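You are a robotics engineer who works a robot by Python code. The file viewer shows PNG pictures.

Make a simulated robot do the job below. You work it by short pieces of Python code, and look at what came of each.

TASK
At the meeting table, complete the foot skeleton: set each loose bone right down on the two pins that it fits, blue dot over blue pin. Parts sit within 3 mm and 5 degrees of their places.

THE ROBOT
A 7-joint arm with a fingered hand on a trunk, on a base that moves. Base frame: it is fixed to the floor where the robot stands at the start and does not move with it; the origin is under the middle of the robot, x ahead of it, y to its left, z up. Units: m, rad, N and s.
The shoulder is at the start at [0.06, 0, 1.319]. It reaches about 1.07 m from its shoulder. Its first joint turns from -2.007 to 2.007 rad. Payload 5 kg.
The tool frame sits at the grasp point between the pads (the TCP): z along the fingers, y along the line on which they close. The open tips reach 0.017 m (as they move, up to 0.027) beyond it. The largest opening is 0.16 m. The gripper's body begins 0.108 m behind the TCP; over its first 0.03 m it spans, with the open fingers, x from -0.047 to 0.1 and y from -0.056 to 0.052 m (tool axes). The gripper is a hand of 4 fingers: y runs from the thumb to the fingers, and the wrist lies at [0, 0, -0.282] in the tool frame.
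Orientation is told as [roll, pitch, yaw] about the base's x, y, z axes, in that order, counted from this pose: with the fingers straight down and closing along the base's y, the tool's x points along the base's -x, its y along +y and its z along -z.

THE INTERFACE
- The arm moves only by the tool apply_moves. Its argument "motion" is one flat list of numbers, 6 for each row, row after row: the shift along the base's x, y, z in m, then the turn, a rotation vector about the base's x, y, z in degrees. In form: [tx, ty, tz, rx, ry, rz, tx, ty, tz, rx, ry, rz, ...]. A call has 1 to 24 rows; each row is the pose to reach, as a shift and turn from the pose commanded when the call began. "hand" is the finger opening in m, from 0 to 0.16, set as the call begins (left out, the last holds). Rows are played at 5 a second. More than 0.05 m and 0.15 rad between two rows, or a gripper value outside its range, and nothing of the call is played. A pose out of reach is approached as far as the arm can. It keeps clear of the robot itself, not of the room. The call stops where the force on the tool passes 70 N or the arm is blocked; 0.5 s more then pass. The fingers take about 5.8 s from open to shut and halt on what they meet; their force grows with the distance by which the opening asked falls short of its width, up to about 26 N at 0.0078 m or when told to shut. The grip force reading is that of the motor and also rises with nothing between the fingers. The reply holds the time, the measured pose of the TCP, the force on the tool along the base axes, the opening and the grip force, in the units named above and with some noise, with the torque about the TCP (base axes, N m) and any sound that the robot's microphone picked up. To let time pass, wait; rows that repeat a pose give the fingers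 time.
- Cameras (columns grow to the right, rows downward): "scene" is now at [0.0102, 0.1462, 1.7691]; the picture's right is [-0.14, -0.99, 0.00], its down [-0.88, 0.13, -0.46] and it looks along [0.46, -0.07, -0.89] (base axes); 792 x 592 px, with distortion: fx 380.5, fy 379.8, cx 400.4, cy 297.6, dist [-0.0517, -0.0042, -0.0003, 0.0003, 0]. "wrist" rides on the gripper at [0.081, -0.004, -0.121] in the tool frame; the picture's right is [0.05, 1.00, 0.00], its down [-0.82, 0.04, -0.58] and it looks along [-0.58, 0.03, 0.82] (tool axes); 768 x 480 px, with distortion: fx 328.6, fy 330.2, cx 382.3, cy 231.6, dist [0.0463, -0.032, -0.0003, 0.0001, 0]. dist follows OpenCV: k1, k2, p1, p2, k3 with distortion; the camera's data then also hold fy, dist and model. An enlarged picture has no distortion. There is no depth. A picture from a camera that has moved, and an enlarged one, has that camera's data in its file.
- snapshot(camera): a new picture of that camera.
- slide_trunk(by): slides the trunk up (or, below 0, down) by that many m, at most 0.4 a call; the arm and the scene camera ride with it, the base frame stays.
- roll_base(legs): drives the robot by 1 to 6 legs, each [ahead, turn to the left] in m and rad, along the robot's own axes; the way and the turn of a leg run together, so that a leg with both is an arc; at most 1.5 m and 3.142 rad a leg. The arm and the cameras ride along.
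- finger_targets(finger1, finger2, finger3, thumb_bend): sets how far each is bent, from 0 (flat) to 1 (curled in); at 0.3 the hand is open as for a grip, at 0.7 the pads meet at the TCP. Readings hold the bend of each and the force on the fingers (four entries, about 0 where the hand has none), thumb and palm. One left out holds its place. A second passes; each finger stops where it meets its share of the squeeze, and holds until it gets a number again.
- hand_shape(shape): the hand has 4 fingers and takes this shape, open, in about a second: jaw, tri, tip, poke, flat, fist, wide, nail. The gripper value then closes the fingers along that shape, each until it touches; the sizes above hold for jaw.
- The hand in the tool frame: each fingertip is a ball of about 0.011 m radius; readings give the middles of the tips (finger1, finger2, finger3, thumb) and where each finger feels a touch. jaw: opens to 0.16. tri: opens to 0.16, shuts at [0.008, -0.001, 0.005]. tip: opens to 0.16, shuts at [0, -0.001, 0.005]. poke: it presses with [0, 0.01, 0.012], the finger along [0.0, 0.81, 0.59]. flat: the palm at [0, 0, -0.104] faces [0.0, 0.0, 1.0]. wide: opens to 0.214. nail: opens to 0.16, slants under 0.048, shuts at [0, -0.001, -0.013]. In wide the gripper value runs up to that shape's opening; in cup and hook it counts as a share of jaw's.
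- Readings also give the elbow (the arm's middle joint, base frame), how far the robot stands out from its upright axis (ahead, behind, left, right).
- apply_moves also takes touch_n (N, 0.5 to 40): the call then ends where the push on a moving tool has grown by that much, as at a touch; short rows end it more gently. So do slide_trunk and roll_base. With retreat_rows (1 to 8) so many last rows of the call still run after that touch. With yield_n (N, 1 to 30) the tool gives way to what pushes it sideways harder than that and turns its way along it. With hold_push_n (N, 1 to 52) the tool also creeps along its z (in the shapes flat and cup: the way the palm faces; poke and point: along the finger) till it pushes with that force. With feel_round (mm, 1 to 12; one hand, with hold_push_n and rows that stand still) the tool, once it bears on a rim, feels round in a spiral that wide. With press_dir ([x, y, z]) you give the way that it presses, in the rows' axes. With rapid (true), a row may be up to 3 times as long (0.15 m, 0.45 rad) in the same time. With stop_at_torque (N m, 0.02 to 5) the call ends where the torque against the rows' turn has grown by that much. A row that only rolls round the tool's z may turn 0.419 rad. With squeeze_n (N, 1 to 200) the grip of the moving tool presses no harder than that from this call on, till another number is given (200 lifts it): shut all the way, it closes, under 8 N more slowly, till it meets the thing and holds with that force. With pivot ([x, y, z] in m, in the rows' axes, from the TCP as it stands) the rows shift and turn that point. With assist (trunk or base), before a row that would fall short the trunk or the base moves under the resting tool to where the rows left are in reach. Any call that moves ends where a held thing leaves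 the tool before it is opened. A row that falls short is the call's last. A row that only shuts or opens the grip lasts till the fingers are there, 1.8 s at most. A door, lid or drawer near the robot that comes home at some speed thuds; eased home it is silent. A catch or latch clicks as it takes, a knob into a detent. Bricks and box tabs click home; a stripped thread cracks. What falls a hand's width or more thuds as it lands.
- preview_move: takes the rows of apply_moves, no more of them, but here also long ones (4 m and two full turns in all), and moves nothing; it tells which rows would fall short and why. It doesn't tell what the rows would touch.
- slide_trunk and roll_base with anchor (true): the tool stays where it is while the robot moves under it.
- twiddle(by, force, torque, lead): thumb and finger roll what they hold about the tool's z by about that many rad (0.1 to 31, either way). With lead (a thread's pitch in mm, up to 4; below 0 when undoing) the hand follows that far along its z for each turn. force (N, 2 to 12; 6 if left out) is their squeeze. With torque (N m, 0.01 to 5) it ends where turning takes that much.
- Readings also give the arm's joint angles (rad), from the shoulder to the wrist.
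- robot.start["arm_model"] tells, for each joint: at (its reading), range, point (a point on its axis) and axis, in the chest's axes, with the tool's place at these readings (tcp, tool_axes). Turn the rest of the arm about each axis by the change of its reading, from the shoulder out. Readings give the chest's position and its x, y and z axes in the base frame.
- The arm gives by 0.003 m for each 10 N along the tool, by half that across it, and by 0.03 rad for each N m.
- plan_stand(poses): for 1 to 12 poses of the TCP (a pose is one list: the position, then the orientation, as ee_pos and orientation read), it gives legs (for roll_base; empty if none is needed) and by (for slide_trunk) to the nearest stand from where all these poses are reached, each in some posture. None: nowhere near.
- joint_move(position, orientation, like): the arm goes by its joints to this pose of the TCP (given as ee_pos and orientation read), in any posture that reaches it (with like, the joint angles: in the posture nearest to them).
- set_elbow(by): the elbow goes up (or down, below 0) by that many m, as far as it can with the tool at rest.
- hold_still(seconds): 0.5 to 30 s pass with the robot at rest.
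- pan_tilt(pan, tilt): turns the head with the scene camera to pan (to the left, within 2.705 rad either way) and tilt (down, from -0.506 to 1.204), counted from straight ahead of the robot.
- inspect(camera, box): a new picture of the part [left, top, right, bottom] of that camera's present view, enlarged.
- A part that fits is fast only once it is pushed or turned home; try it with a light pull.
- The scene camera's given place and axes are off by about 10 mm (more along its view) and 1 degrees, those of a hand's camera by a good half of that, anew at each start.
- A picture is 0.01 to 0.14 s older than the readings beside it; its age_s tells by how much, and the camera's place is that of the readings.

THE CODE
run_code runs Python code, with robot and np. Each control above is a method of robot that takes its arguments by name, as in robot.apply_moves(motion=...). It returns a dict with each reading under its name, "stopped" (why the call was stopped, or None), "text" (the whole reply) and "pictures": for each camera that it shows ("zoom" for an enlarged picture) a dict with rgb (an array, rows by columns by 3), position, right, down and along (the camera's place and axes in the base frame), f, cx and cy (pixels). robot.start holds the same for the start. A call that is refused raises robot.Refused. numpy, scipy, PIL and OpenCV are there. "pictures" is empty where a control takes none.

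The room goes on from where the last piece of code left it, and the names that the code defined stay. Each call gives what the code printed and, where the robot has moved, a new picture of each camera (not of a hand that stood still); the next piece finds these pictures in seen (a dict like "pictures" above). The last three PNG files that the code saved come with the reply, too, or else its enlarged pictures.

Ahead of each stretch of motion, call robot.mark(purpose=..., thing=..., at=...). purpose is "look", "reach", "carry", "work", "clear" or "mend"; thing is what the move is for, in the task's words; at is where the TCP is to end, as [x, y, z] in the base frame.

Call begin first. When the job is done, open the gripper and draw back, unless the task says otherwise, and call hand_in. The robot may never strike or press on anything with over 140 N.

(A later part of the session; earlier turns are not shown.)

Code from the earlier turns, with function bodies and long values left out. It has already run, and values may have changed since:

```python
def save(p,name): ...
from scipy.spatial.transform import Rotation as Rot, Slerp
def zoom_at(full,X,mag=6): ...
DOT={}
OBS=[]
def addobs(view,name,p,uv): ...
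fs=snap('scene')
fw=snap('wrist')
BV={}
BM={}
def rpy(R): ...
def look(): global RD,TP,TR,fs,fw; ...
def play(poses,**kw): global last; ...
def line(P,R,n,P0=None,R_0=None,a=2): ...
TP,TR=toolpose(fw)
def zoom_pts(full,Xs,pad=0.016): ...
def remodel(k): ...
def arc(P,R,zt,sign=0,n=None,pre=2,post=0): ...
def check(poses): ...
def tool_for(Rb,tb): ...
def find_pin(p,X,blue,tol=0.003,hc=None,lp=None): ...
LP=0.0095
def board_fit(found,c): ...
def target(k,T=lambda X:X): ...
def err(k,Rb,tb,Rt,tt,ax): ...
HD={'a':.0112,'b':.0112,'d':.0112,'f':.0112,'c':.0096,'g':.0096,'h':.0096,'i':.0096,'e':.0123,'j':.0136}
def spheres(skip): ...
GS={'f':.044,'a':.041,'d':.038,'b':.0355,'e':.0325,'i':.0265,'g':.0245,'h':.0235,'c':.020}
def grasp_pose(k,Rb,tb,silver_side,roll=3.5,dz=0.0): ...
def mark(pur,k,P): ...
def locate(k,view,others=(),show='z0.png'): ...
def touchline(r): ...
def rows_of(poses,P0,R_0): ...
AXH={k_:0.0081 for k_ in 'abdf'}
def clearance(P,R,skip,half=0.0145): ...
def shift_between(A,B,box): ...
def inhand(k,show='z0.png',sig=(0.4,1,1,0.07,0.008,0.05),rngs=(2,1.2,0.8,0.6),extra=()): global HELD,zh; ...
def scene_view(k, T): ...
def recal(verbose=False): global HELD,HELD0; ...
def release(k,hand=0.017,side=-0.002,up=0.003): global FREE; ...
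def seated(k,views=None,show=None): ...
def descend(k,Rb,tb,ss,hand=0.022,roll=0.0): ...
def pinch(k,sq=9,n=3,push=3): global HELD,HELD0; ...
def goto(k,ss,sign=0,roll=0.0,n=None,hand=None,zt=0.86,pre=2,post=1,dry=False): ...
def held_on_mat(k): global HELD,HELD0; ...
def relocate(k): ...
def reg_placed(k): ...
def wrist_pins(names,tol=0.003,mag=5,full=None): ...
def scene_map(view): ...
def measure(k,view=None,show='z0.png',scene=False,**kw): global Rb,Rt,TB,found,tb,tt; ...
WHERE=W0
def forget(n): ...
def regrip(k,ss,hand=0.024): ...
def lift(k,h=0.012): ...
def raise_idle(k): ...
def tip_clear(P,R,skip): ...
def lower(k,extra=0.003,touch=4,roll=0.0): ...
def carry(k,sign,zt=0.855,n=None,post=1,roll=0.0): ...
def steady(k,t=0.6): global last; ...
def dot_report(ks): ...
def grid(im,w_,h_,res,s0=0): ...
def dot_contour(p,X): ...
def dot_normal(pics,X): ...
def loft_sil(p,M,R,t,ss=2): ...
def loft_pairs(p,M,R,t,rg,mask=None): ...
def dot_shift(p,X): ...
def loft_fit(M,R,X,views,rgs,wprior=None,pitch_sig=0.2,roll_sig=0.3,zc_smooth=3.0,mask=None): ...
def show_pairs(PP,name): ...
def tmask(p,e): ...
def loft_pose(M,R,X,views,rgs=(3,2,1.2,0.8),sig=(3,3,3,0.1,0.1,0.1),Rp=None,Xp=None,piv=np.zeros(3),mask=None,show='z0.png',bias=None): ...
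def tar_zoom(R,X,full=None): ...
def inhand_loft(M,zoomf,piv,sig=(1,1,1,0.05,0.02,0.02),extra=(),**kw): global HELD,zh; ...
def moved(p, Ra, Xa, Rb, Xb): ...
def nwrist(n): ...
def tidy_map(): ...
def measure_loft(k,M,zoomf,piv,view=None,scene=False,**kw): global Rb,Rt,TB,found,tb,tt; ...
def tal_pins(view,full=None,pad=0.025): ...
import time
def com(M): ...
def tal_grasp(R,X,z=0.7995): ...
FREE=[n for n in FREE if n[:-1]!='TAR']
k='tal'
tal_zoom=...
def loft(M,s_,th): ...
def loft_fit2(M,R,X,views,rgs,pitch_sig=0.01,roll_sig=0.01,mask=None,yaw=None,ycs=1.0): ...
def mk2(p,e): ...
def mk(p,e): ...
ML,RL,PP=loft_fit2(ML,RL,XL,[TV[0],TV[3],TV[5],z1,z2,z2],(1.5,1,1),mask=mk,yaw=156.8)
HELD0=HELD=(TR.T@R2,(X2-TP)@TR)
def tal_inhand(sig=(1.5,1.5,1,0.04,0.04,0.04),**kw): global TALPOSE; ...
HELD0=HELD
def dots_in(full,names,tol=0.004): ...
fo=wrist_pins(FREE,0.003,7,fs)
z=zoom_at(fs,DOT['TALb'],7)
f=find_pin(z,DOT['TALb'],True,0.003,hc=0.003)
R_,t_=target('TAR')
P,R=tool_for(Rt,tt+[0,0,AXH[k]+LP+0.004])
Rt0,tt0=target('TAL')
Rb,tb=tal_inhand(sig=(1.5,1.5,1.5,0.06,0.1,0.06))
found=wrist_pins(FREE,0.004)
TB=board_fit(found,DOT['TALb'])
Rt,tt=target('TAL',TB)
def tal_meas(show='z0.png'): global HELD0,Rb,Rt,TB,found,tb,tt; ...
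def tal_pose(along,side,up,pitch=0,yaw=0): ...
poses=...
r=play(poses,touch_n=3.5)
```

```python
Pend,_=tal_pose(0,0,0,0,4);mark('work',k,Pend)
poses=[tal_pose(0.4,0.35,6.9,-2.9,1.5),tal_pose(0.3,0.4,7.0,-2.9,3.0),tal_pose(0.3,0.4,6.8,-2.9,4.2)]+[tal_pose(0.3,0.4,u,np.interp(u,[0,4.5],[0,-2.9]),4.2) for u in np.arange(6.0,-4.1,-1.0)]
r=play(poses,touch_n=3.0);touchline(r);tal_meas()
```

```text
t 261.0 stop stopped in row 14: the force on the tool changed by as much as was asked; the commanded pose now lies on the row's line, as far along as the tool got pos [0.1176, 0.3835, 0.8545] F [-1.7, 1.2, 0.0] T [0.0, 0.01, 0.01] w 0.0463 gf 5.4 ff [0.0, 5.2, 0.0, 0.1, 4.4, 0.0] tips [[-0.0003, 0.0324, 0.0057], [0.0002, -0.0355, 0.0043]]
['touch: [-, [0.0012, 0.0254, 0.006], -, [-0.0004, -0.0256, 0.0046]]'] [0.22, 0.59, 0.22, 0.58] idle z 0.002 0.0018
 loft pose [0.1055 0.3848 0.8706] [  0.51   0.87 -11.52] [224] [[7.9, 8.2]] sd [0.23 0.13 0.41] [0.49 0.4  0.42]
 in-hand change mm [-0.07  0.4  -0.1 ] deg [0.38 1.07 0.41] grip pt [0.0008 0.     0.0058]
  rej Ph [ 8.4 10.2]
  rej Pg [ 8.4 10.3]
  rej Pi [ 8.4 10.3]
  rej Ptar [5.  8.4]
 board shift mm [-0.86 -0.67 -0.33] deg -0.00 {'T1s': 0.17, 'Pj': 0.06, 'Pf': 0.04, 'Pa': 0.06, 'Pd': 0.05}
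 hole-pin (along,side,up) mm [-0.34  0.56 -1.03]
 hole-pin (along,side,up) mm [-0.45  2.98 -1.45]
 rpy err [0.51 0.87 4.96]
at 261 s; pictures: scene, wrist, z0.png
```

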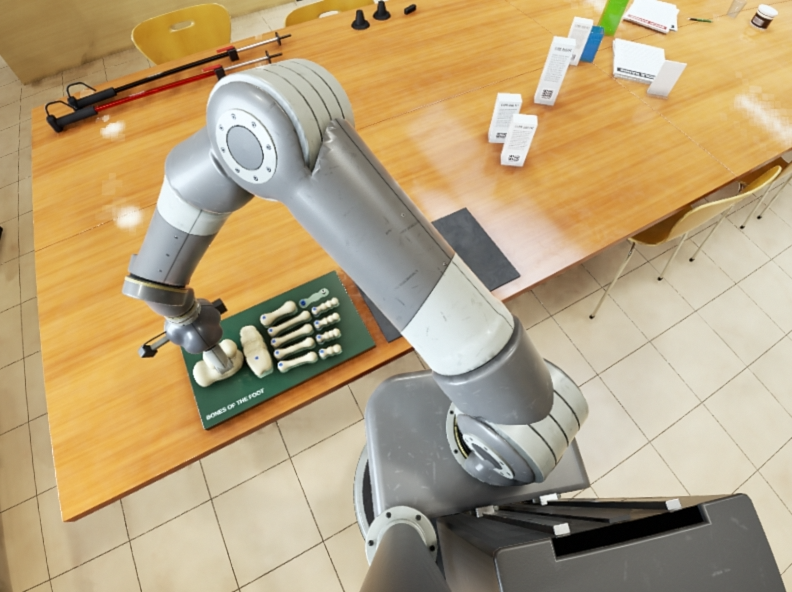

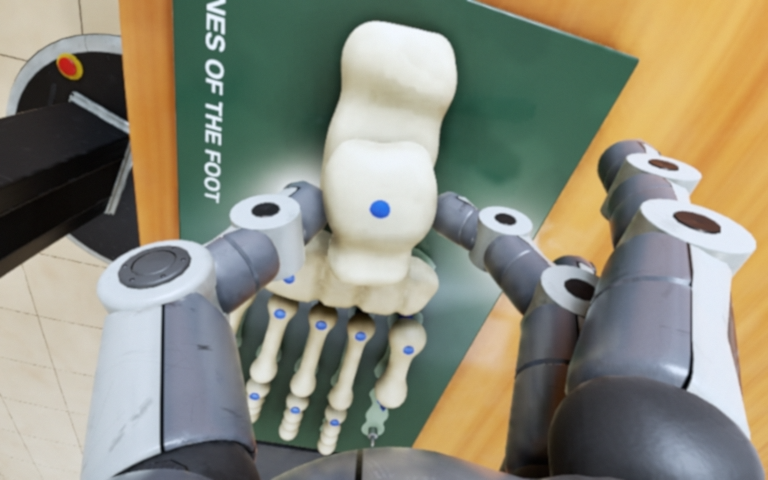

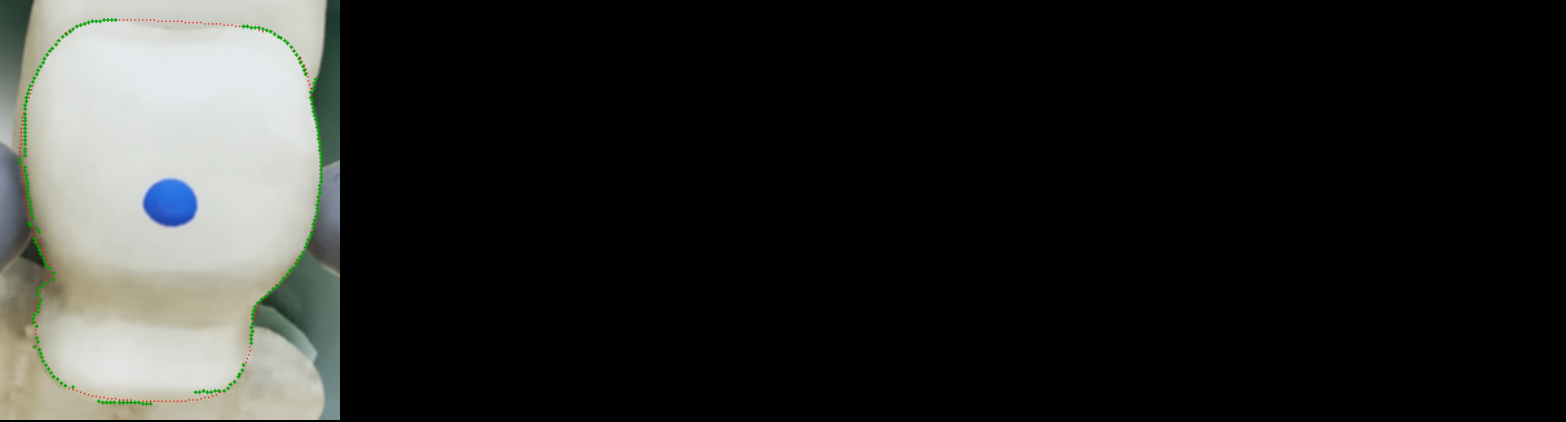

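```python
mark('clear',k,TP+[0,0,0.04]);r=play([(TP,TR)],hand=0.066);touchline(r);tal_meas()
TALSEAT=(Rb.copy(),tb.copy());AXH['tal']=0.035;HD['tal']=0.0;reg_placed('tal')
remodel('e');m=BM['e'];WHERE['e']=(m['R'],m['t']);print(np.round(m['prof']*1000,1).tolist())
for gs in (0.019,0.028,0.032):
    GS['e']=gs
    for ss in (True,False):
        P,R=grasp_pose('e',m['R'],m['t'],ss,roll=0);H=(R.T@m['R'],(m['t']-P)@R);R_,t_=target('T1')
        for roll in (0,-2.5,2.5):
            Rr=R_@Rot.from_euler('x',roll,degrees=True).as_matrix();R2=Rr@H[0].T;P2=t_+[0,0,AXH['e']]-R2@H[1]
            print(gs,ss,roll,np.round(P2,3),np.round(rpy(R2),1),clearance(P2,R2,'e',0.0205))
GS['e']=0.028
```

```text
t 262.5 stop None pos [0.1181, 0.3831, 0.8545] F [-0.7, -0.2, 0.7] T [0.01, 0.03, 0.05] w 0.0651 gf 0.2 ff [0.0, 0.1, 0.1, 0.1, 0.0, 0.0] tips [[0.0005, 0.042, 0.0057], [-0.0009, -0.0447, 0.0039]]
[] [0.02, 0.54, 0.04, 0.54] idle z -0.0146 -0.0107
 loft pose [0.1051 0.3849 0.8715] [ -0.28   0.47 -11.77] [225] [[7.9, 8.3]] sd [0.22 0.13 0.4 ] [0.49 0.4  0.4 ]
 in-hand change mm [-0.89 -0.03  0.97] deg [-0.76 -0.38 -0.21] grip pt [ 0.0018 -0.      0.0049]
  rej Pb [5.6 9.7]
  rej Ph [ 8.4 10.2]
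  rej Pg [ 8.4 10.3]
  rej Pi [ 8.4 10.3]
 board shift mm [-0.93 -0.75 -0.32] deg 0.00 {'T1s': 0.19, 'Pj': 0.09, 'Pf': 0.02, 'Pa': 0.04, 'Pd': 0.02, 'Ptar': 0.11}
 hole-pin (along,side,up) mm [-0.43  0.15 -0.21]
 hole-pin (along,side,up) mm [-0.53  2.45 -0.45]
 rpy err [-0.28  0.47  4.71]
e t [0.5427 0.2346 0.7892] rpy [  0.    0.  162.6] kz 1.00 dot [ 0.   0.  12.3] med 0.06
[[-10.6, 0.0], [-10.3, 2.1], [-9.8, 4.2], [-9.4, 6.1], [-8.6, 7.7], [-7.5, 9.2], [-6.1, 10.6], [-4.5, 11.7], [-2.6, 12.5], [-0.5, 12.9], [1.7, 12.6], [3.7, 11.9], [5.6, 10.9], [7.4, 9.8], [9.3, 8.9], [11.3, 8.2], [13.3, 7.7], [15.4, 7.5], [17.5, 7.4], [19.7, 7.5], [21.8, 7.7], [23.9, 8.2], [25.9, 8.9], [27.9, 9.6], [29.9, 10.2], [31.9, 10.7], [34.1, 10.8], [36.2, 10.5], [38.3, 9.9], [40.2, 9.2], [42.2, 8.5], [44.3, 7.9], [46.4, 7.9], [48.5, 8.5], [50.5, 9.3], [52.4, 10.1], [54.4, 10.9], [56.4, 11.4], [58.5, 11.6], [60.6, 11.3], [62.7, 10.6], [64.7, 9.6], [66.4, 8.1], [67.8, 6.4], [68.9, 4.4], [69.4, 2.3], [69.7, 0.0]]
0.019 True 0 [0.355 0.344 0.816] [  0.    0.  160.7] {'finger': ('i', -0.5), 'idle1_.3': ('g', -11.9), 'idle1_.14': ('h', 4.8), 'idle3_.3': ('g', -2.7), 'idle3_.14': ('h', -7.5), 'idle3_up': ('h', 7.1)}
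0.019 True -2.5 [0.355 0.344 0.816] [  2.5   0.  160.7] {'finger': ('i', 0.6), 'idle1_.3': ('g', -9.5), 'idle3_.3': ('g', -1.6), 'idle3_.14': ('h', -2.6)}
0.019 True 2.5 [0.355 0.343 0.816] [ -2.5   0.  160.7] {'finger': ('i', -1.8), 'idle1_.3': ('g', -13.0), 'idle1_.14': ('h', 2.4), 'idle3_.3': ('g', -3.3), 'idle3_.14': ('h', -12.4), 'idle3_up': ('h', 2.8)}
0.019 False 0 [0.356 0.346 0.816] [  0.    0.  -19.3] {'thumb': ('i', -0.8)}
0.019 False -2.5 [0.356 0.346 0.816] [ -2.5   0.  -19.3] {'thumb': ('i', 0.0)}
0.019 False 2.5 [0.355 0.345 0.816] [  2.5   0.  -19.3] {'thumb': ('i', -1.7)}
0.028 True 0 [0.363 0.341 0.816] [  0.    0.  160.7] {'finger': ('i', 2.9), 'idle1_.3': ('g', -7.4), 'idle3_.3': ('g', -7.5), 'idle3_.14': ('h', -5.5)}
0.028 True -2.5 [0.364 0.341 0.816] [  2.5   0.  160.7] {'finger': ('i', 3.9), 'idle1_.3': ('g', -5.8), 'idle3_.3': ('g', -6.0), 'idle3_.14': ('h', -0.9)}
0.028 True 2.5 [0.363 0.34  0.816] [ -2.5   0.  160.7] {'finger': ('i', 1.8), 'idle1_.3': ('g', -8.1), 'idle3_.3': ('g', -8.2), 'idle3_.14': ('h', -9.7), 'idle3_up': ('h', 4.1)}
0.028 False 0 [0.364 0.343 0.816] [  0.    0.  -19.3] {'thumb': ('i', 2.4)}
0.028 False -2.5 [0.364 0.343 0.816] [ -2.5   0.  -19.3] {'thumb': ('i', 3.2)}
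0.028 False 2.5 [0.364 0.342 0.816] [  2.5   0.  -19.3] {'thumb': ('i', 1.6)}
0.032 True 0 [0.367 0.339 0.816] [  0.    0.  160.7] {'finger': ('i', 2.1), 'idle1_.3': ('g', -4.2), 'idle3_.3': ('g', -8.1), 'idle3_.14': ('h', -4.9), 'idle3_up': ('h', 7.7)}
0.032 True -2.5 [0.367 0.34  0.816] [  2.5   0.  160.7] {'finger': ('i', 3.3), 'idle1_.3': ('g', -2.8), 'idle3_.3': ('g', -6.5), 'idle3_.14': ('h', -0.2)}
0.032 True 2.5 [0.367 0.339 0.816] [ -2.5   0.  160.7] {'finger': ('i', 0.8), 'idle1_.3': ('g', -4.8), 'idle3_.3': ('g', -8.8), 'idle3_.14': ('h', -9.5), 'idle3_up': ('h', 3.2)}
0.032 False 0 [0.368 0.341 0.816] [  0.    0.  -19.3] {'thumb': ('i', 2.0)}
0.032 False -2.5 [0.368 0.342 0.816] [ -2.5   0.  -19.3] {'thumb': ('i', 2.8)}
0.032 False 2.5 [0.368 0.341 0.816] [  2.5   0.  -19.3] {'thumb': ('i', 1.0)}
at 262 s; pictures: scene, wrist, z0.png
```

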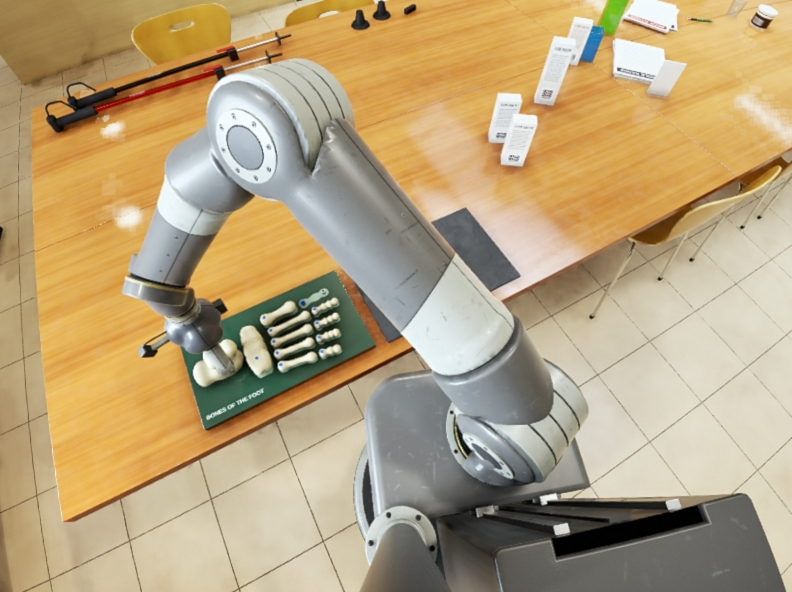

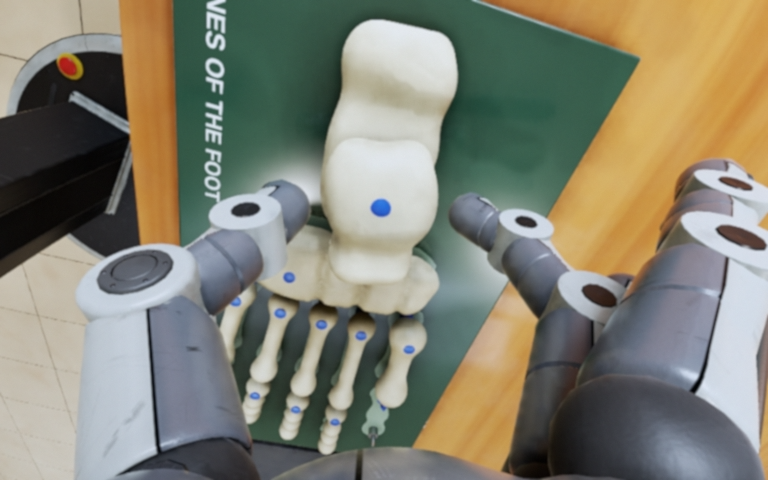

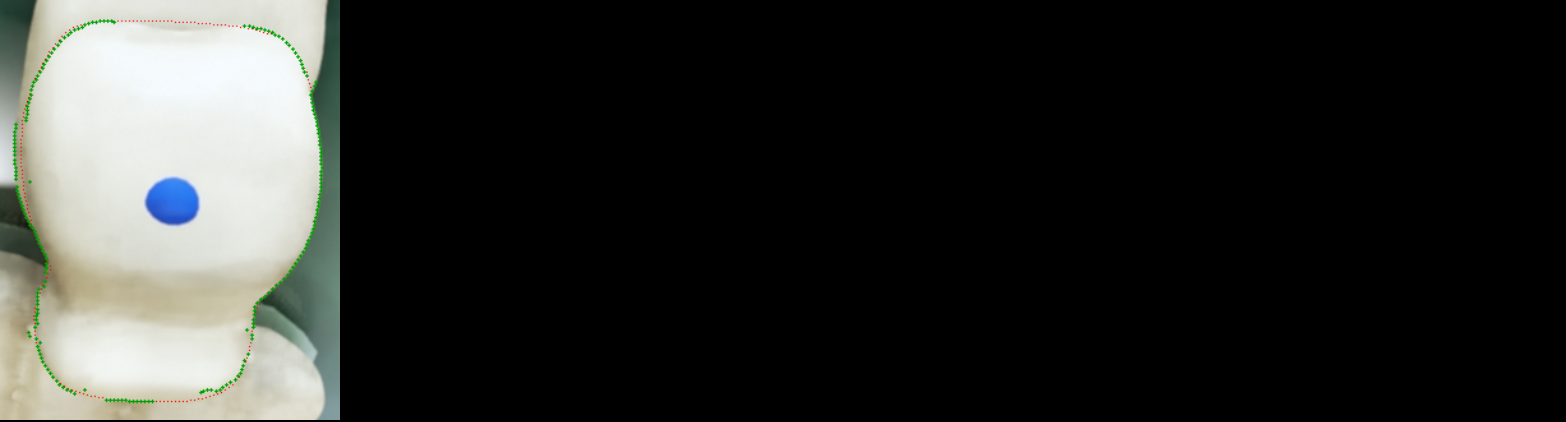

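```python
f=dots_in(fw,['Ptal']);PTALOBS=f
for n,v in {**found,**f}.items(): addobs('w29',n,v[0],v[1])
k='e';GS['e']=0.021
P,R=grasp_pose(k,*WHERE[k],False,roll=0);poses=arc(P+[0,0,0.029],R,0.905,1,n=22,pre=2,post=0)
sm=lambda x:(lambda y:y*y*(3-2*y))(np.clip(x,0,1))
poses=[(np.r_[p[:2],p[2] if i<6 else 0.905+(P[2]+0.029-0.905)*sm((i-6)/17)],R_) for i,(p,R_) in enumerate(poses)]
print(np.round([np.r_[p[0],rpy(p[1])[2]] for p in poses],3))
if 'every row is in reach' in check(poses):
    mark('reach',k,P);r=play(poses,hand=0.028,squeeze_n=9);touchline(r);print(r['joint angles'])
    Rb,tb=locate(k,'w30')
```

```text
[[  0.118   0.382   0.86  -12.079]
 [  0.118   0.382   0.873 -12.079]
 [  0.126   0.379   0.887  -8.624]
 [  0.145   0.373   0.9    -0.234]
 [  0.165   0.366   0.905   8.156]
 [  0.184   0.359   0.905  16.547]
 [  0.204   0.352   0.905  24.937]
 [  0.223   0.345   0.904  33.327]
 [  0.242   0.338   0.902  41.718]
 [  0.262   0.332   0.899  50.108]
 [  0.281   0.325   0.894  58.498]
 [  0.301   0.318   0.889  66.888]
 [  0.32    0.311   0.883  75.279]
 [  0.34    0.304   0.876  83.669]
 [  0.359   0.297   0.869  92.059]
 [  0.378   0.291   0.863 100.45 ]
 [  0.398   0.284   0.856 108.84 ]
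 [  0.417   0.277   0.849 117.23 ]
 [  0.437   0.27    0.843 125.62 ]
 [  0.456   0.263   0.838 134.011]
 [  0.476   0.256   0.833 142.401]
 [  0.495   0.25    0.83  150.791]
 [  0.514   0.243   0.828 159.181]
 [  0.522   0.24    0.827 162.636]]
rows 24 max step 0.024 0.147
every row is in reach
fingertips at the last pose, as now bent (base frame): [[0.515, 0.114, 0.84], [0.511, 0.2, 0.82], [0.459, 0.135, 0.837], [0.537, 0.284, 0.822]]
t 264.1 stop stopped in row 5: the held thing left the tool; the commanded pose is now the measured one pos [0.1543, 0.3705, 0.9] F [-0.4, 0.6, 0.3] T [-0.01, 0.0, -0.03] w 0.0273 gf 0.1 ff [0.0, 0.1, 0.1, 0.0, 0.0, 0.1] tips [[0.0002, 0.0249, 0.0062], [-0.0002, -0.0276, 0.0043]]
[] [0.01, 0.63, 0.02, 0.63] idle z -0.0146 -0.0156
[-0.541, 0.766, 0.565, 1.794, -0.667, 0.822, 0.297]
w30 e None False
e t [0.5427 0.2346 0.7892] rpy [  0.    0.  162.6] kz 1.03 dot [ 0.   0.  12.3] med 0.07
 fit [(107, 0.1, False)] t [0.5411 0.2338 0.7887] rpy [ -0.18   0.03 162.64] sd [0.5 0.2 0.4] [2.86 0.25 0.26]
at 264 s; pictures: scene, wrist, z0.png
```

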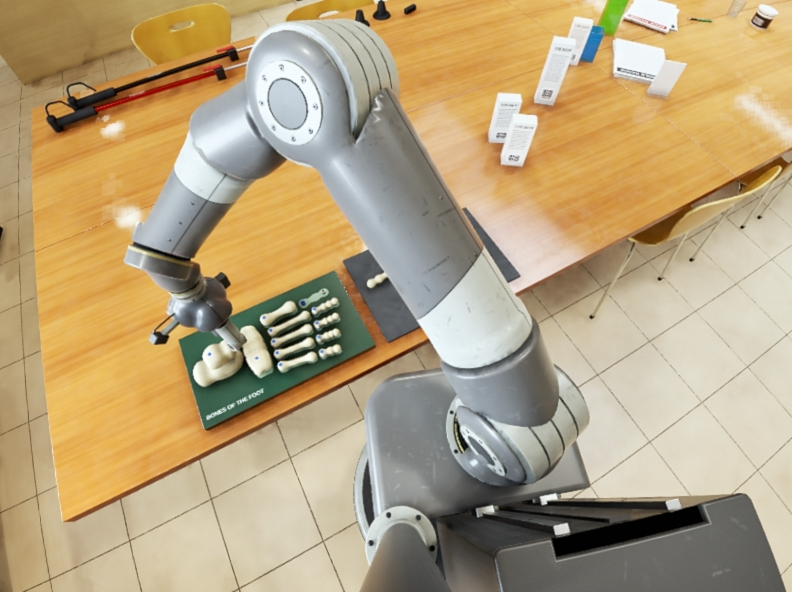

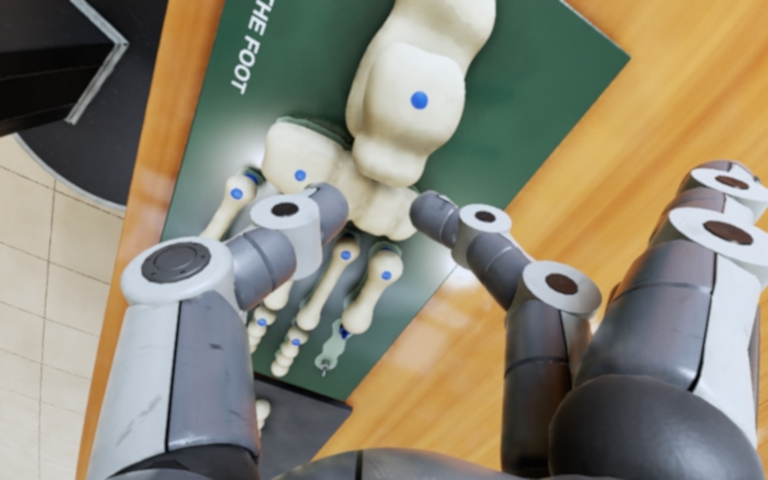

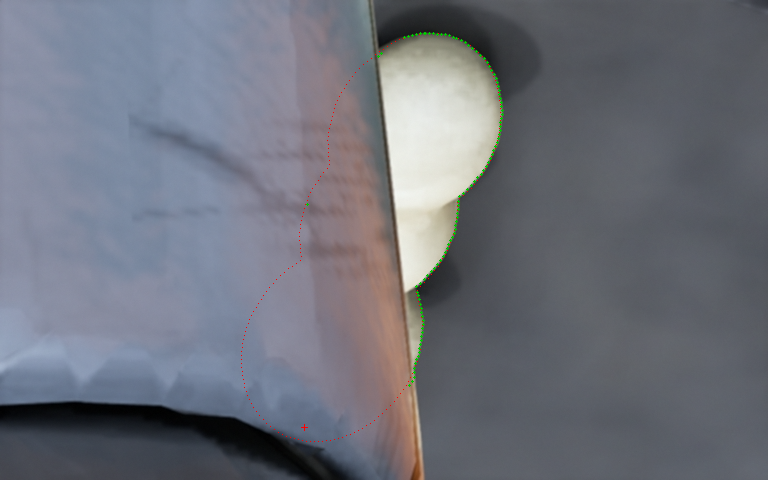

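```python
print(r['text'][:1500])
BV['e'].pop();remodel('e');WHERE['e']=(BM['e']['R'],BM['e']['t'])
found=wrist_pins(FREE,0.004);print(list(found))
TB=board_fit({n:v for n,v in found.items() if n!='Ptal'},DOT['TALb']);Rt,tt=target('TAL',TB)
TALPOSE=TALSEAT;z=tal_zoom(*TALSEAT);R2,X2=loft_pose(ML,*TALSEAT,[z],sig=(3,3,3,0.1,0.1,0.1),mask=mk2,show='a.png');err('tal',R2,X2,Rt,tt,0.036)
fo=wrist_pins(FREE,0.003,7,fs);print(list(fo))
TS=board_fit({n:v for n,v in fo.items() if n!='Ptal'},DOT['TALb']);Rs,ts=target('TAL',TS)
zs=tal_zoom(*TALSEAT,full=fs);zs['position']=zs['position']+tt-ts
R2,X2=loft_pose(ML,R2,X2,[z,zs],sig=(3,3,3,0.1,0.1,0.1),mask=mk2,show='a.png');err('tal',R2,X2,Rt,tt,0.036);save(zoom_pts(fs,[DOT['TALb'],DOT['TALs']],0.07),'zs.png')
```

```text
time_s: 264.1
ee_pos: [0.1543, 0.3705, 0.9]
orientation: [-0.004, 0.092, 0.034]
ft_force: [-0.4, 0.6, 0.3]
ft_torque: [-0.01, 0.0, -0.03]
gripper_width: 0.0273
grasp_force: 0.1
shape: tip
bend: [0.01, 0.63, 0.02, 0.63]
finger forces: [0.0, 0.1, 0.1, 0.0, 0.0, 0.1]
fingertips: [[0.0299, 0.1248, -0.0146], [0.0002, 0.0249, 0.0062], [-0.0297, 0.1238, -0.0156], [-0.0002, -0.0276, 0.0043]]
joint angles: [-0.541, 0.766, 0.565, 1.794, -0.667, 0.822, 0.297]
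elbow: [0.3374, 0.1234, 1.4464]
joints allow a turn about the tool's z of: [4.189, -3.491]
trunk travel left (down, up): [-0.798, 0.192]
robot x, y, heading: [0.2468, -0.2069, 0.797]
stands out: [0.473, 0.302, 0.6, 0.345]
chest position: [0.2475, -0.206, 1.1882]
chest axes: [[0.7004, 0.7138, -0.0002], [-0.7138, 0.7004, 0.0001], [0.0002, 0.0, 1.0]]
head pan, tilt: [-0.145, 1.089]
stopped in row 5: the held thing left the tool; the commanded pose is now the measured one
e t [0.5427 0.2346 0.7892] rpy [  0.    0.  162.6] kz 1.00 dot [ 0.   0.  12.3] med 0.07
  rej Pg [8.3 9.7]
  rej Pi [8.4 9.7]
['T1s', 'Pj', 'Pf', 'Pb', 'Ptar', 'Ptal']
 board shift mm [-0.52 -0.59 -1.79] deg -0.11 {'T1s': 0.13, 'Pj': 0.02, 'Pf': 0.05, 'Pb': 0.03, 'Ptar': 0.03}
 loft pose [0.1052 0.3849 0.8699] [ -0.64  -0.08 -10.95] [206] [[7.4, 8.2]] sd [0.12 0.15 0.6 ] [0.54 0.45 0.42]
 hole-pin (along,side,up) mm [-0.33 -0.28 -0.33]
 hole-pin (along,side,up) mm [-0.47  2.47 -0.29]
 rpy err [-0.64 -0.08  5.64]
['T1b', 'T1s', 'Pj', 'Pf', 'Pa', 'Pd', 'Pb', 'Pc', 'Ph', 'Pg', 'Pi', 'Ptar', 'Ptal']
 board shift mm [ 0.23 -0.08  0.08] deg -0.02 {'T1b': 0.09, 'T1s': 0.05, 'Pj': 0.01, 'Pf': 0.04, 'Pa': 0.02, 'Pd': 0.05, 'Pb': 0.1, 'Pc': 0.11, 'Ph': 0.02, 'Pg': 0.07, 'Pi': 0.13, 'Ptar': 0.06}
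 loft pose [0.1053 0.385  0.8692] [ -0.48  -0.16 -11.03] [202, 126] [[7.5, 8.2], [7.6, 8.4]] sd [0.08 0.13 0.25] [0.44 0.39 0.37]
 hole-pin (along,side,up) mm [-0.2  -0.09 -1.02]
 hole-pin (along,side,up) mm [-0.33  2.63 -0.94]
 rpy err [-0.48 -0.16  5.56]
at 264 s; pictures: a.png, zs.png
```

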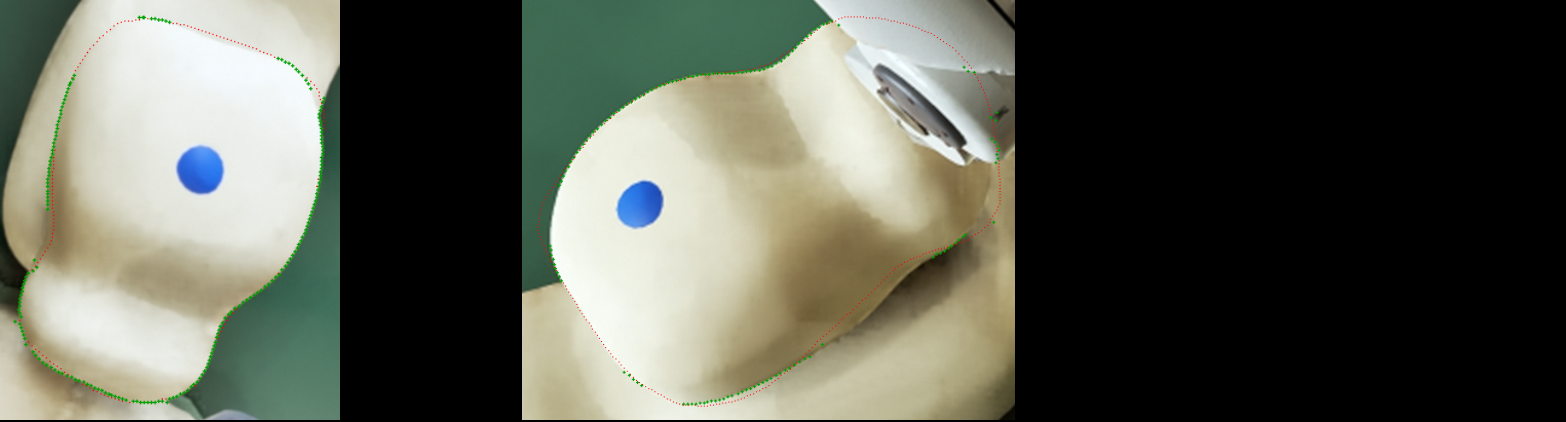

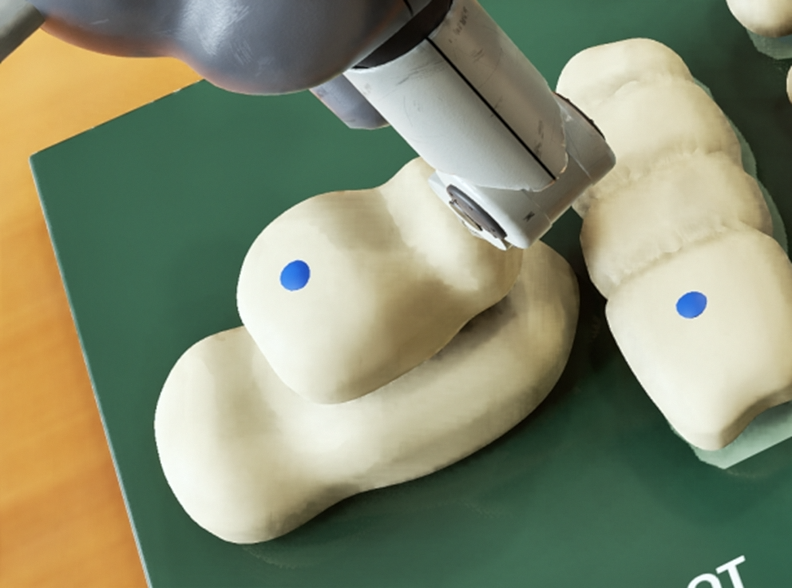

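```python
OBS[:]=[o for o in OBS if not(o['view']=='w29' and o['name']=='Ptal')]
for n,v in found.items(): addobs('w30',n,v[0],v[1])
for n,v in fo.items(): addobs('s25',n,v[0],v[1])
recal();look();tidy_map();remodel('e');WHERE['e']=(BM['e']['R'],BM['e']['t'])
R_,t_=target('TAL');print('talus dot rel pin',(DOT['Ptal']-t_)@R_*1000)
P,R=grasp_pose(k,*WHERE[k],False,roll=0);poses=arc(P+[0,0,0.029],R,0.9,1,n=21,pre=0,post=0)
poses=[(np.r_[p[:2],TP[2]+(P[2]+0.029-TP[2])*sm((i-3)/17)],R_) for i,(p,R_) in enumerate(poses)]
if 'every row is in reach' in check(poses):
    mark('reach',k,P);r=play(poses);touchline(r);print(r['joint angles'])
    if r['stopped'] is None: Rb,tb=locate(k,'w31')
```

```text
scene [-1.82 12.75 -9.12  6.46  3.39  0.7 ] [0.88 0.88 0.67 0.87 0.87 0.59]
wrist [ 0.76  3.15 -6.13 -0.03  0.67 -6.04] [0.19 0.34 0.41 0.76 0.72 0.6 ] rms 0.051 gap res [ 0.8998 -0.0401] cam in tool [ 0.0823 -0.003  -0.1276]
e t [0.5427 0.2346 0.7891] rpy [  0.    0.  162.7] kz 1.01 dot [ 0.   0.  12.3] med 0.06
talus dot rel pin [-0.2926  0.3717 34.9995]
rows 21 max step 0.021 0.142
every row is in reach
fingertips at the last pose, as now bent (base frame): [[0.514, 0.112, 0.843], [0.516, 0.217, 0.822], [0.457, 0.131, 0.843], [0.531, 0.266, 0.824]]
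t 268.7 stop None pos [0.523, 0.239, 0.8289] F [-0.3, 0.1, -0.3] T [0.02, 0.01, -0.03] w 0.0274 gf 0.0 ff [0.0, 0.0, 0.0, 0.0, 0.0, 0.1] tips [[0.0002, 0.0249, 0.0062], [-0.0002, -0.0276, 0.0043]]
[] [0.01, 0.63, 0.02, 0.63] idle z -0.0146 -0.015
[0.401, 0.897, 0.766, 2.046, -1.262, 0.771, -2.721]
w31 e (array([385.2101, 235.968 ]), array([8.4, 8.5])) True
scene [-1.81 12.74 -9.13  6.45  3.39  0.7 ] [0.88 0.88 0.67 0.87 0.87 0.59]
wrist [ 0.76  3.16 -6.12 -0.03  0.65 -6.04] [0.19 0.34 0.41 0.76 0.71 0.6 ] rms 0.051 gap res [ 0.8937 -0.0419] cam in tool [ 0.0823 -0.003  -0.1276]
e t [0.5427 0.2346 0.7891] rpy [  0.    0.  162.6] kz 1.00 dot [ 0.   0.  12.3] med 0.07
 fit [(218, 0.05, True)] t [0.5429 0.2345 0.7893] rpy [ -0.09  -0.04 162.58] sd [0.19 0.11 0.41] [0.66 0.21 0.18]
at 269 s; pictures: scene, wrist, z0.png
```

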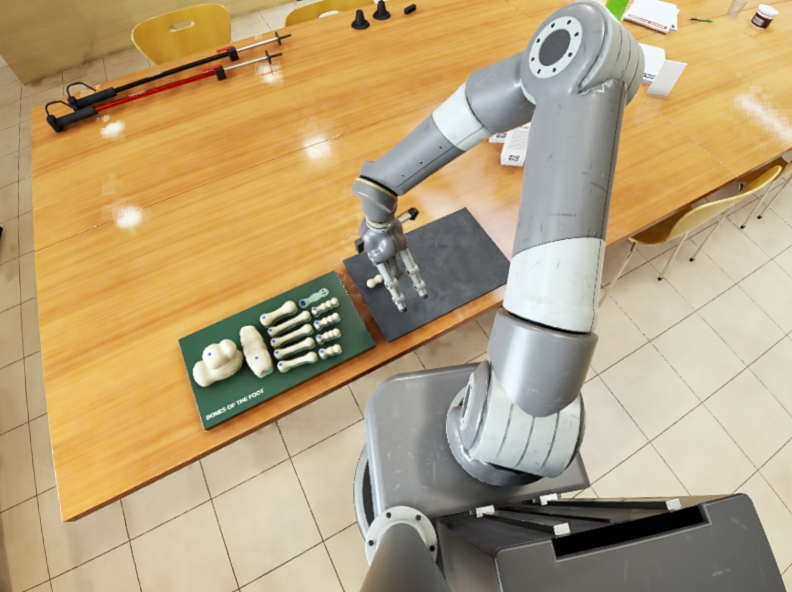

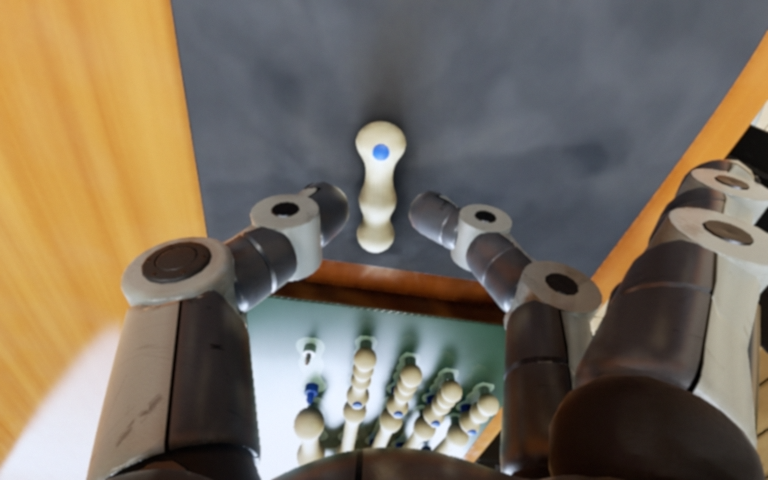

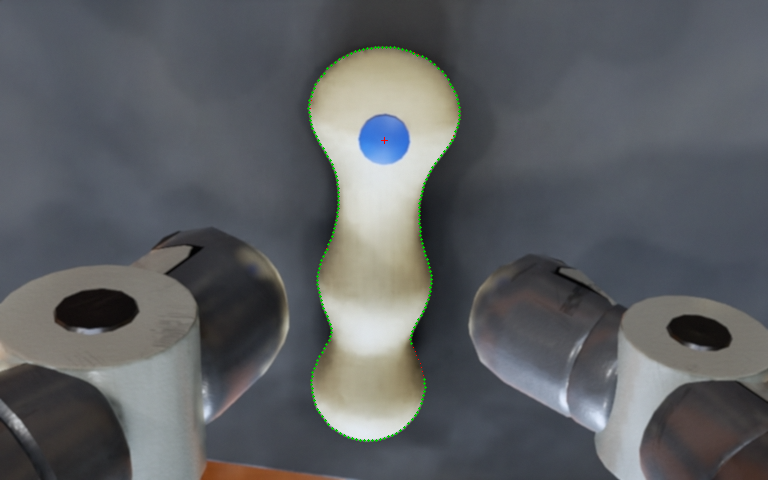

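```python
ok=descend(k,Rb,tb,False,hand=0.024);print(ok)
if ok:
    ok=pinch(k,sq=4);print(ok)
    if ok: ok=lift(k);print(ok)
```

```text
t 271.4 stop stopped in row 11: the force on the tool changed by as much as was asked; the commanded pose now lies on the row's line, as far along as the tool got pos [0.5221, 0.2421, 0.7986] F [-0.1, -0.3, 0.3] T [0.0, 0.02, -0.01] w 0.0253 gf 0.1 ff [0.0, 0.1, 0.1, 0.0, 0.7, 0.0] tips [[-0.0002, 0.0227, 0.0059], [-0.0001, -0.0241, 0.0037]]
['touch: [-, -, -, [-0.0036, -0.0274, 0.0194]]'] [0.03, 0.64, 0.02, 0.64] idle z -0.0127 -0.0147
 fit [(184, 0.06, True)] t [0.5427 0.2355 0.7894] rpy [ -0.07  -0.09 162.6 ] sd [0.23 0.11 0.41] [0.68 0.21 0.2 ]
grip point in tool [0.0013 0.0009 0.0085]
False
at 271 s; pictures: scene, wrist, 1336_zoom.png
```

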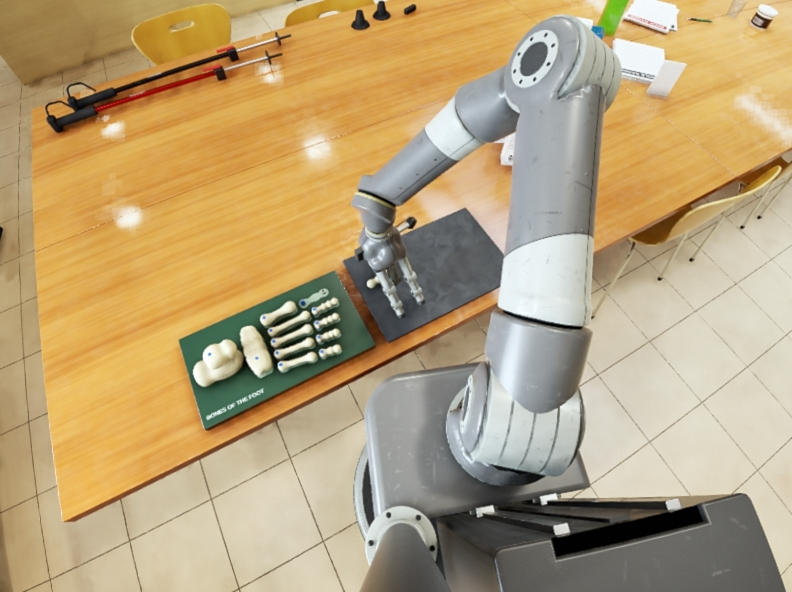

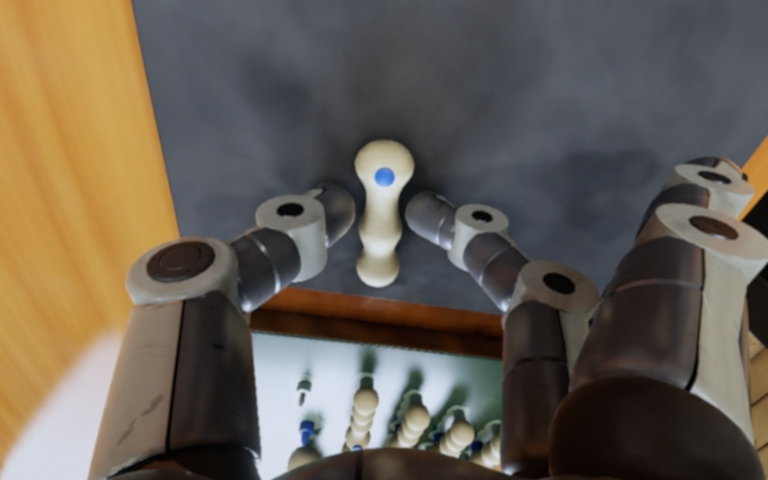

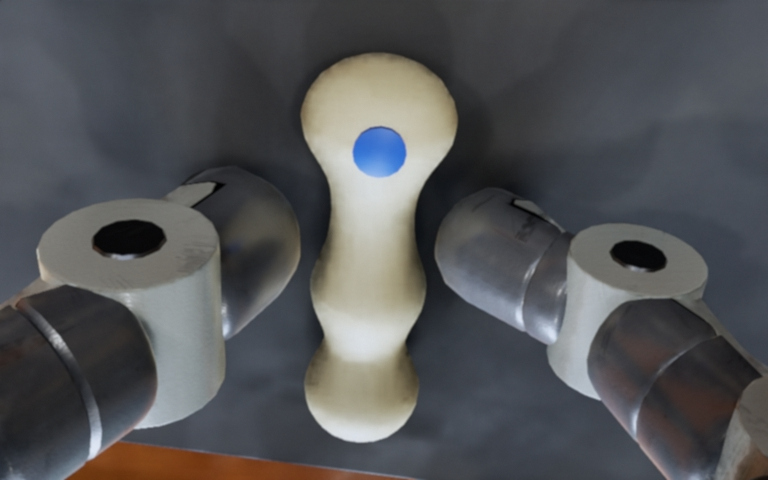

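```python
ok=pinch(k,sq=4);print(ok)
if ok: ok=lift(k);print(ok)
```

```text
t 273.3 stop None pos [0.5219, 0.2408, 0.798] F [0.4, -0.5, 3.0] T [0.1, -0.01, -0.01] w 0.0117 gf 4.3 ff [0.0, 3.7, 0.0, 0.0, 5.6, 0.1] tips [[-0.0004, 0.0157, 0.0064], [-0.0002, -0.0186, 0.004]]
['touch: [-, [-0.0003, 0.0081, 0.0085], -, [-0.0014, -0.0141, 0.0121]]'] [0.17, 0.68, 0.16, 0.67] idle z -0.0015 -0.0011
[-0.09, -0.14, 3.48]
 fit [(180, 0.07, True)] t [0.544  0.2366 0.7896] rpy [  0.03  -0.11 162.79] sd [0.21 0.12 0.4 ] [0.71 0.21 0.21]
grip point in tool [ 0.0018 -0.0004  0.0091]
True
t 274.3 stop None pos [0.521, 0.2418, 0.8096] F [0.0, -0.5, -0.5] T [0.01, -0.02, 0.0] w 0.0114 gf 3.7 ff [0.0, 2.5, 0.0, 0.1, 2.5, 0.0] tips [[-0.0004, 0.0157, 0.0064], [-0.0002, -0.0186, 0.004]]
['touch: [-, [-0.0005, 0.0058, 0.009], -, [-0.0003, -0.0083, 0.0075]]'] [0.19, 0.68, 0.17, 0.67] idle z 0.0004 -0.0013
 fit [(184, 0.08, True)] t [0.522  0.2426 0.7995] rpy [ -1.18   0.58 162.52] sd [0.23 0.08 0.4 ] [0.71 0.27 0.19]
 in-hand change since last mm [ 0.05  0.05 -0.81] deg [-1.06  0.79 -0.11] grip pt in tool [ 0.0018 -0.0004  0.0099]
True
at 274 s; pictures: scene, wrist, z0.png
```

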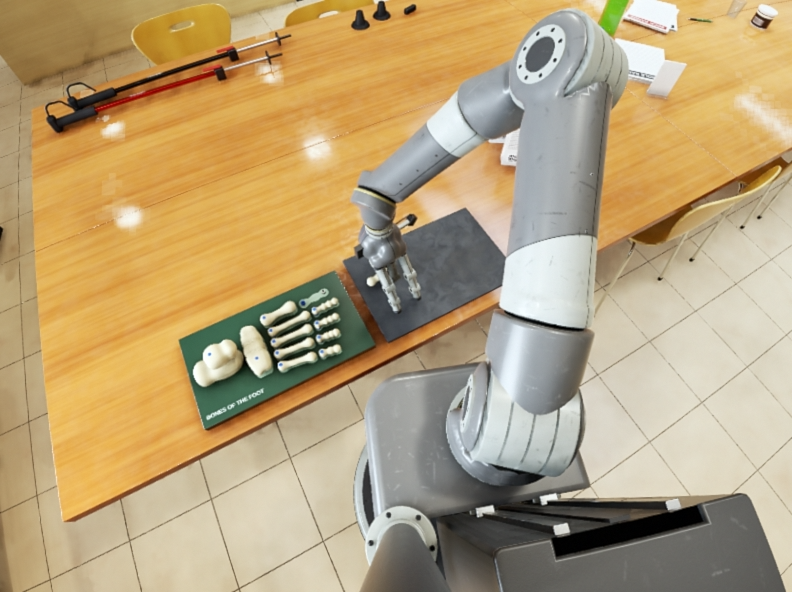

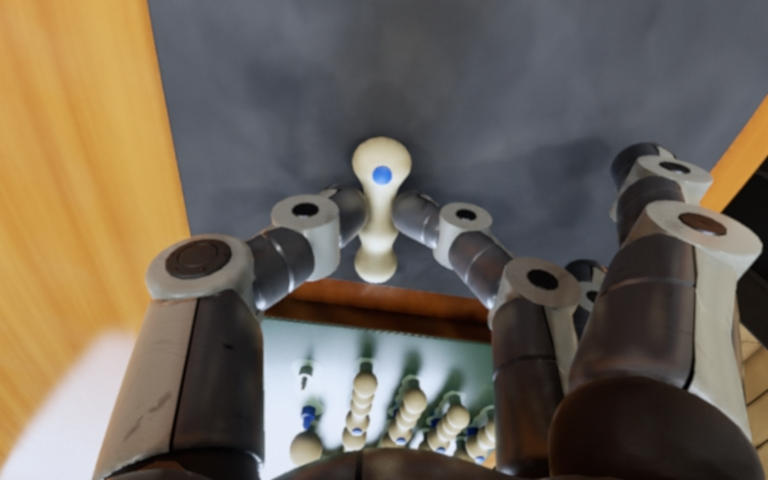

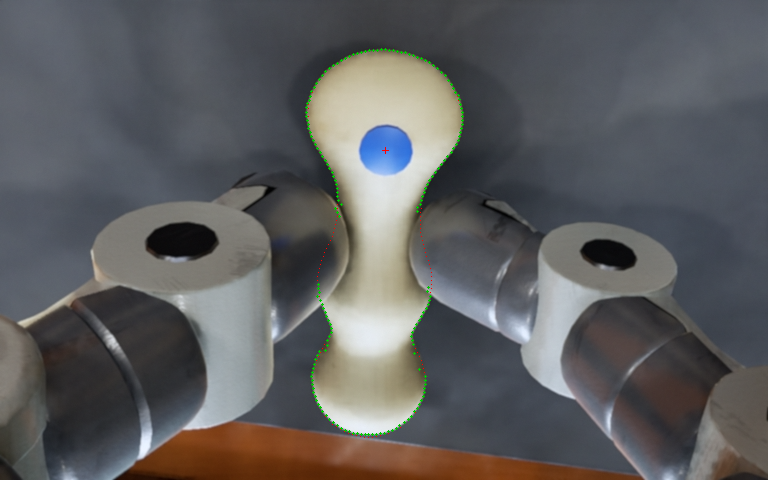

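```python
H1=HELD;time.sleep(1.0);look();inhand(k,None)
dr=np.degrees(Rot.from_matrix(H1[0].T@HELD[0]).magnitude());dp=np.linalg.norm(H1[1]-HELD[1]);print(dr,dp)
if dr<1 and dp<0.0005:
    r=carry(k,-1,zt=0.855,n=23,post=1)
    if r is not None and r['stopped'] is None:
        tidy_map();measure(k,'w32');Pe,Re=tool_for(Rt,tt+[0,0,AXH[k]]);print(Pe,rpy(Re),clearance(Pe,Re,k,0.0172))
```

```text
fit [(184, 0.08, True)] t [0.522  0.2426 0.7995] rpy [ -1.2    0.6  162.53] sd [0.22 0.08 0.39] [0.7  0.27 0.19]
 in-hand change since last mm [ 0.   -0.01 -0.02] deg [-0.03  0.02  0.  ] grip pt in tool [ 0.0018 -0.0004  0.01  ]
0.031020112522746394 2.3259375182771673e-05
rows 24 max step 0.024 0.145
every row is in reach
fingertips at the last pose, as now bent (base frame): [[0.366, 0.451, 0.836], [0.365, 0.357, 0.828], [0.423, 0.432, 0.837], [0.354, 0.325, 0.829]]
t 275.8 stop stopped in row 7: the held thing left the tool; the commanded pose is now the measured one pos [0.4798, 0.2673, 0.8557] F [0.2, -0.5, 0.4] T [-0.01, 0.01, 0.0] w 0.0003 gf 0.7 ff [0.0, 0.0, 0.0, 0.0, 0.0, 0.1] tips [[0.0012, 0.0103, 0.0054], [-0.0004, -0.0126, 0.0039]]
[] [0.03, 0.7, 0.03, 0.7] idle z -0.0134 -0.0126
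at 276 s; pictures: scene, wrist, 1349_zoom.png
```

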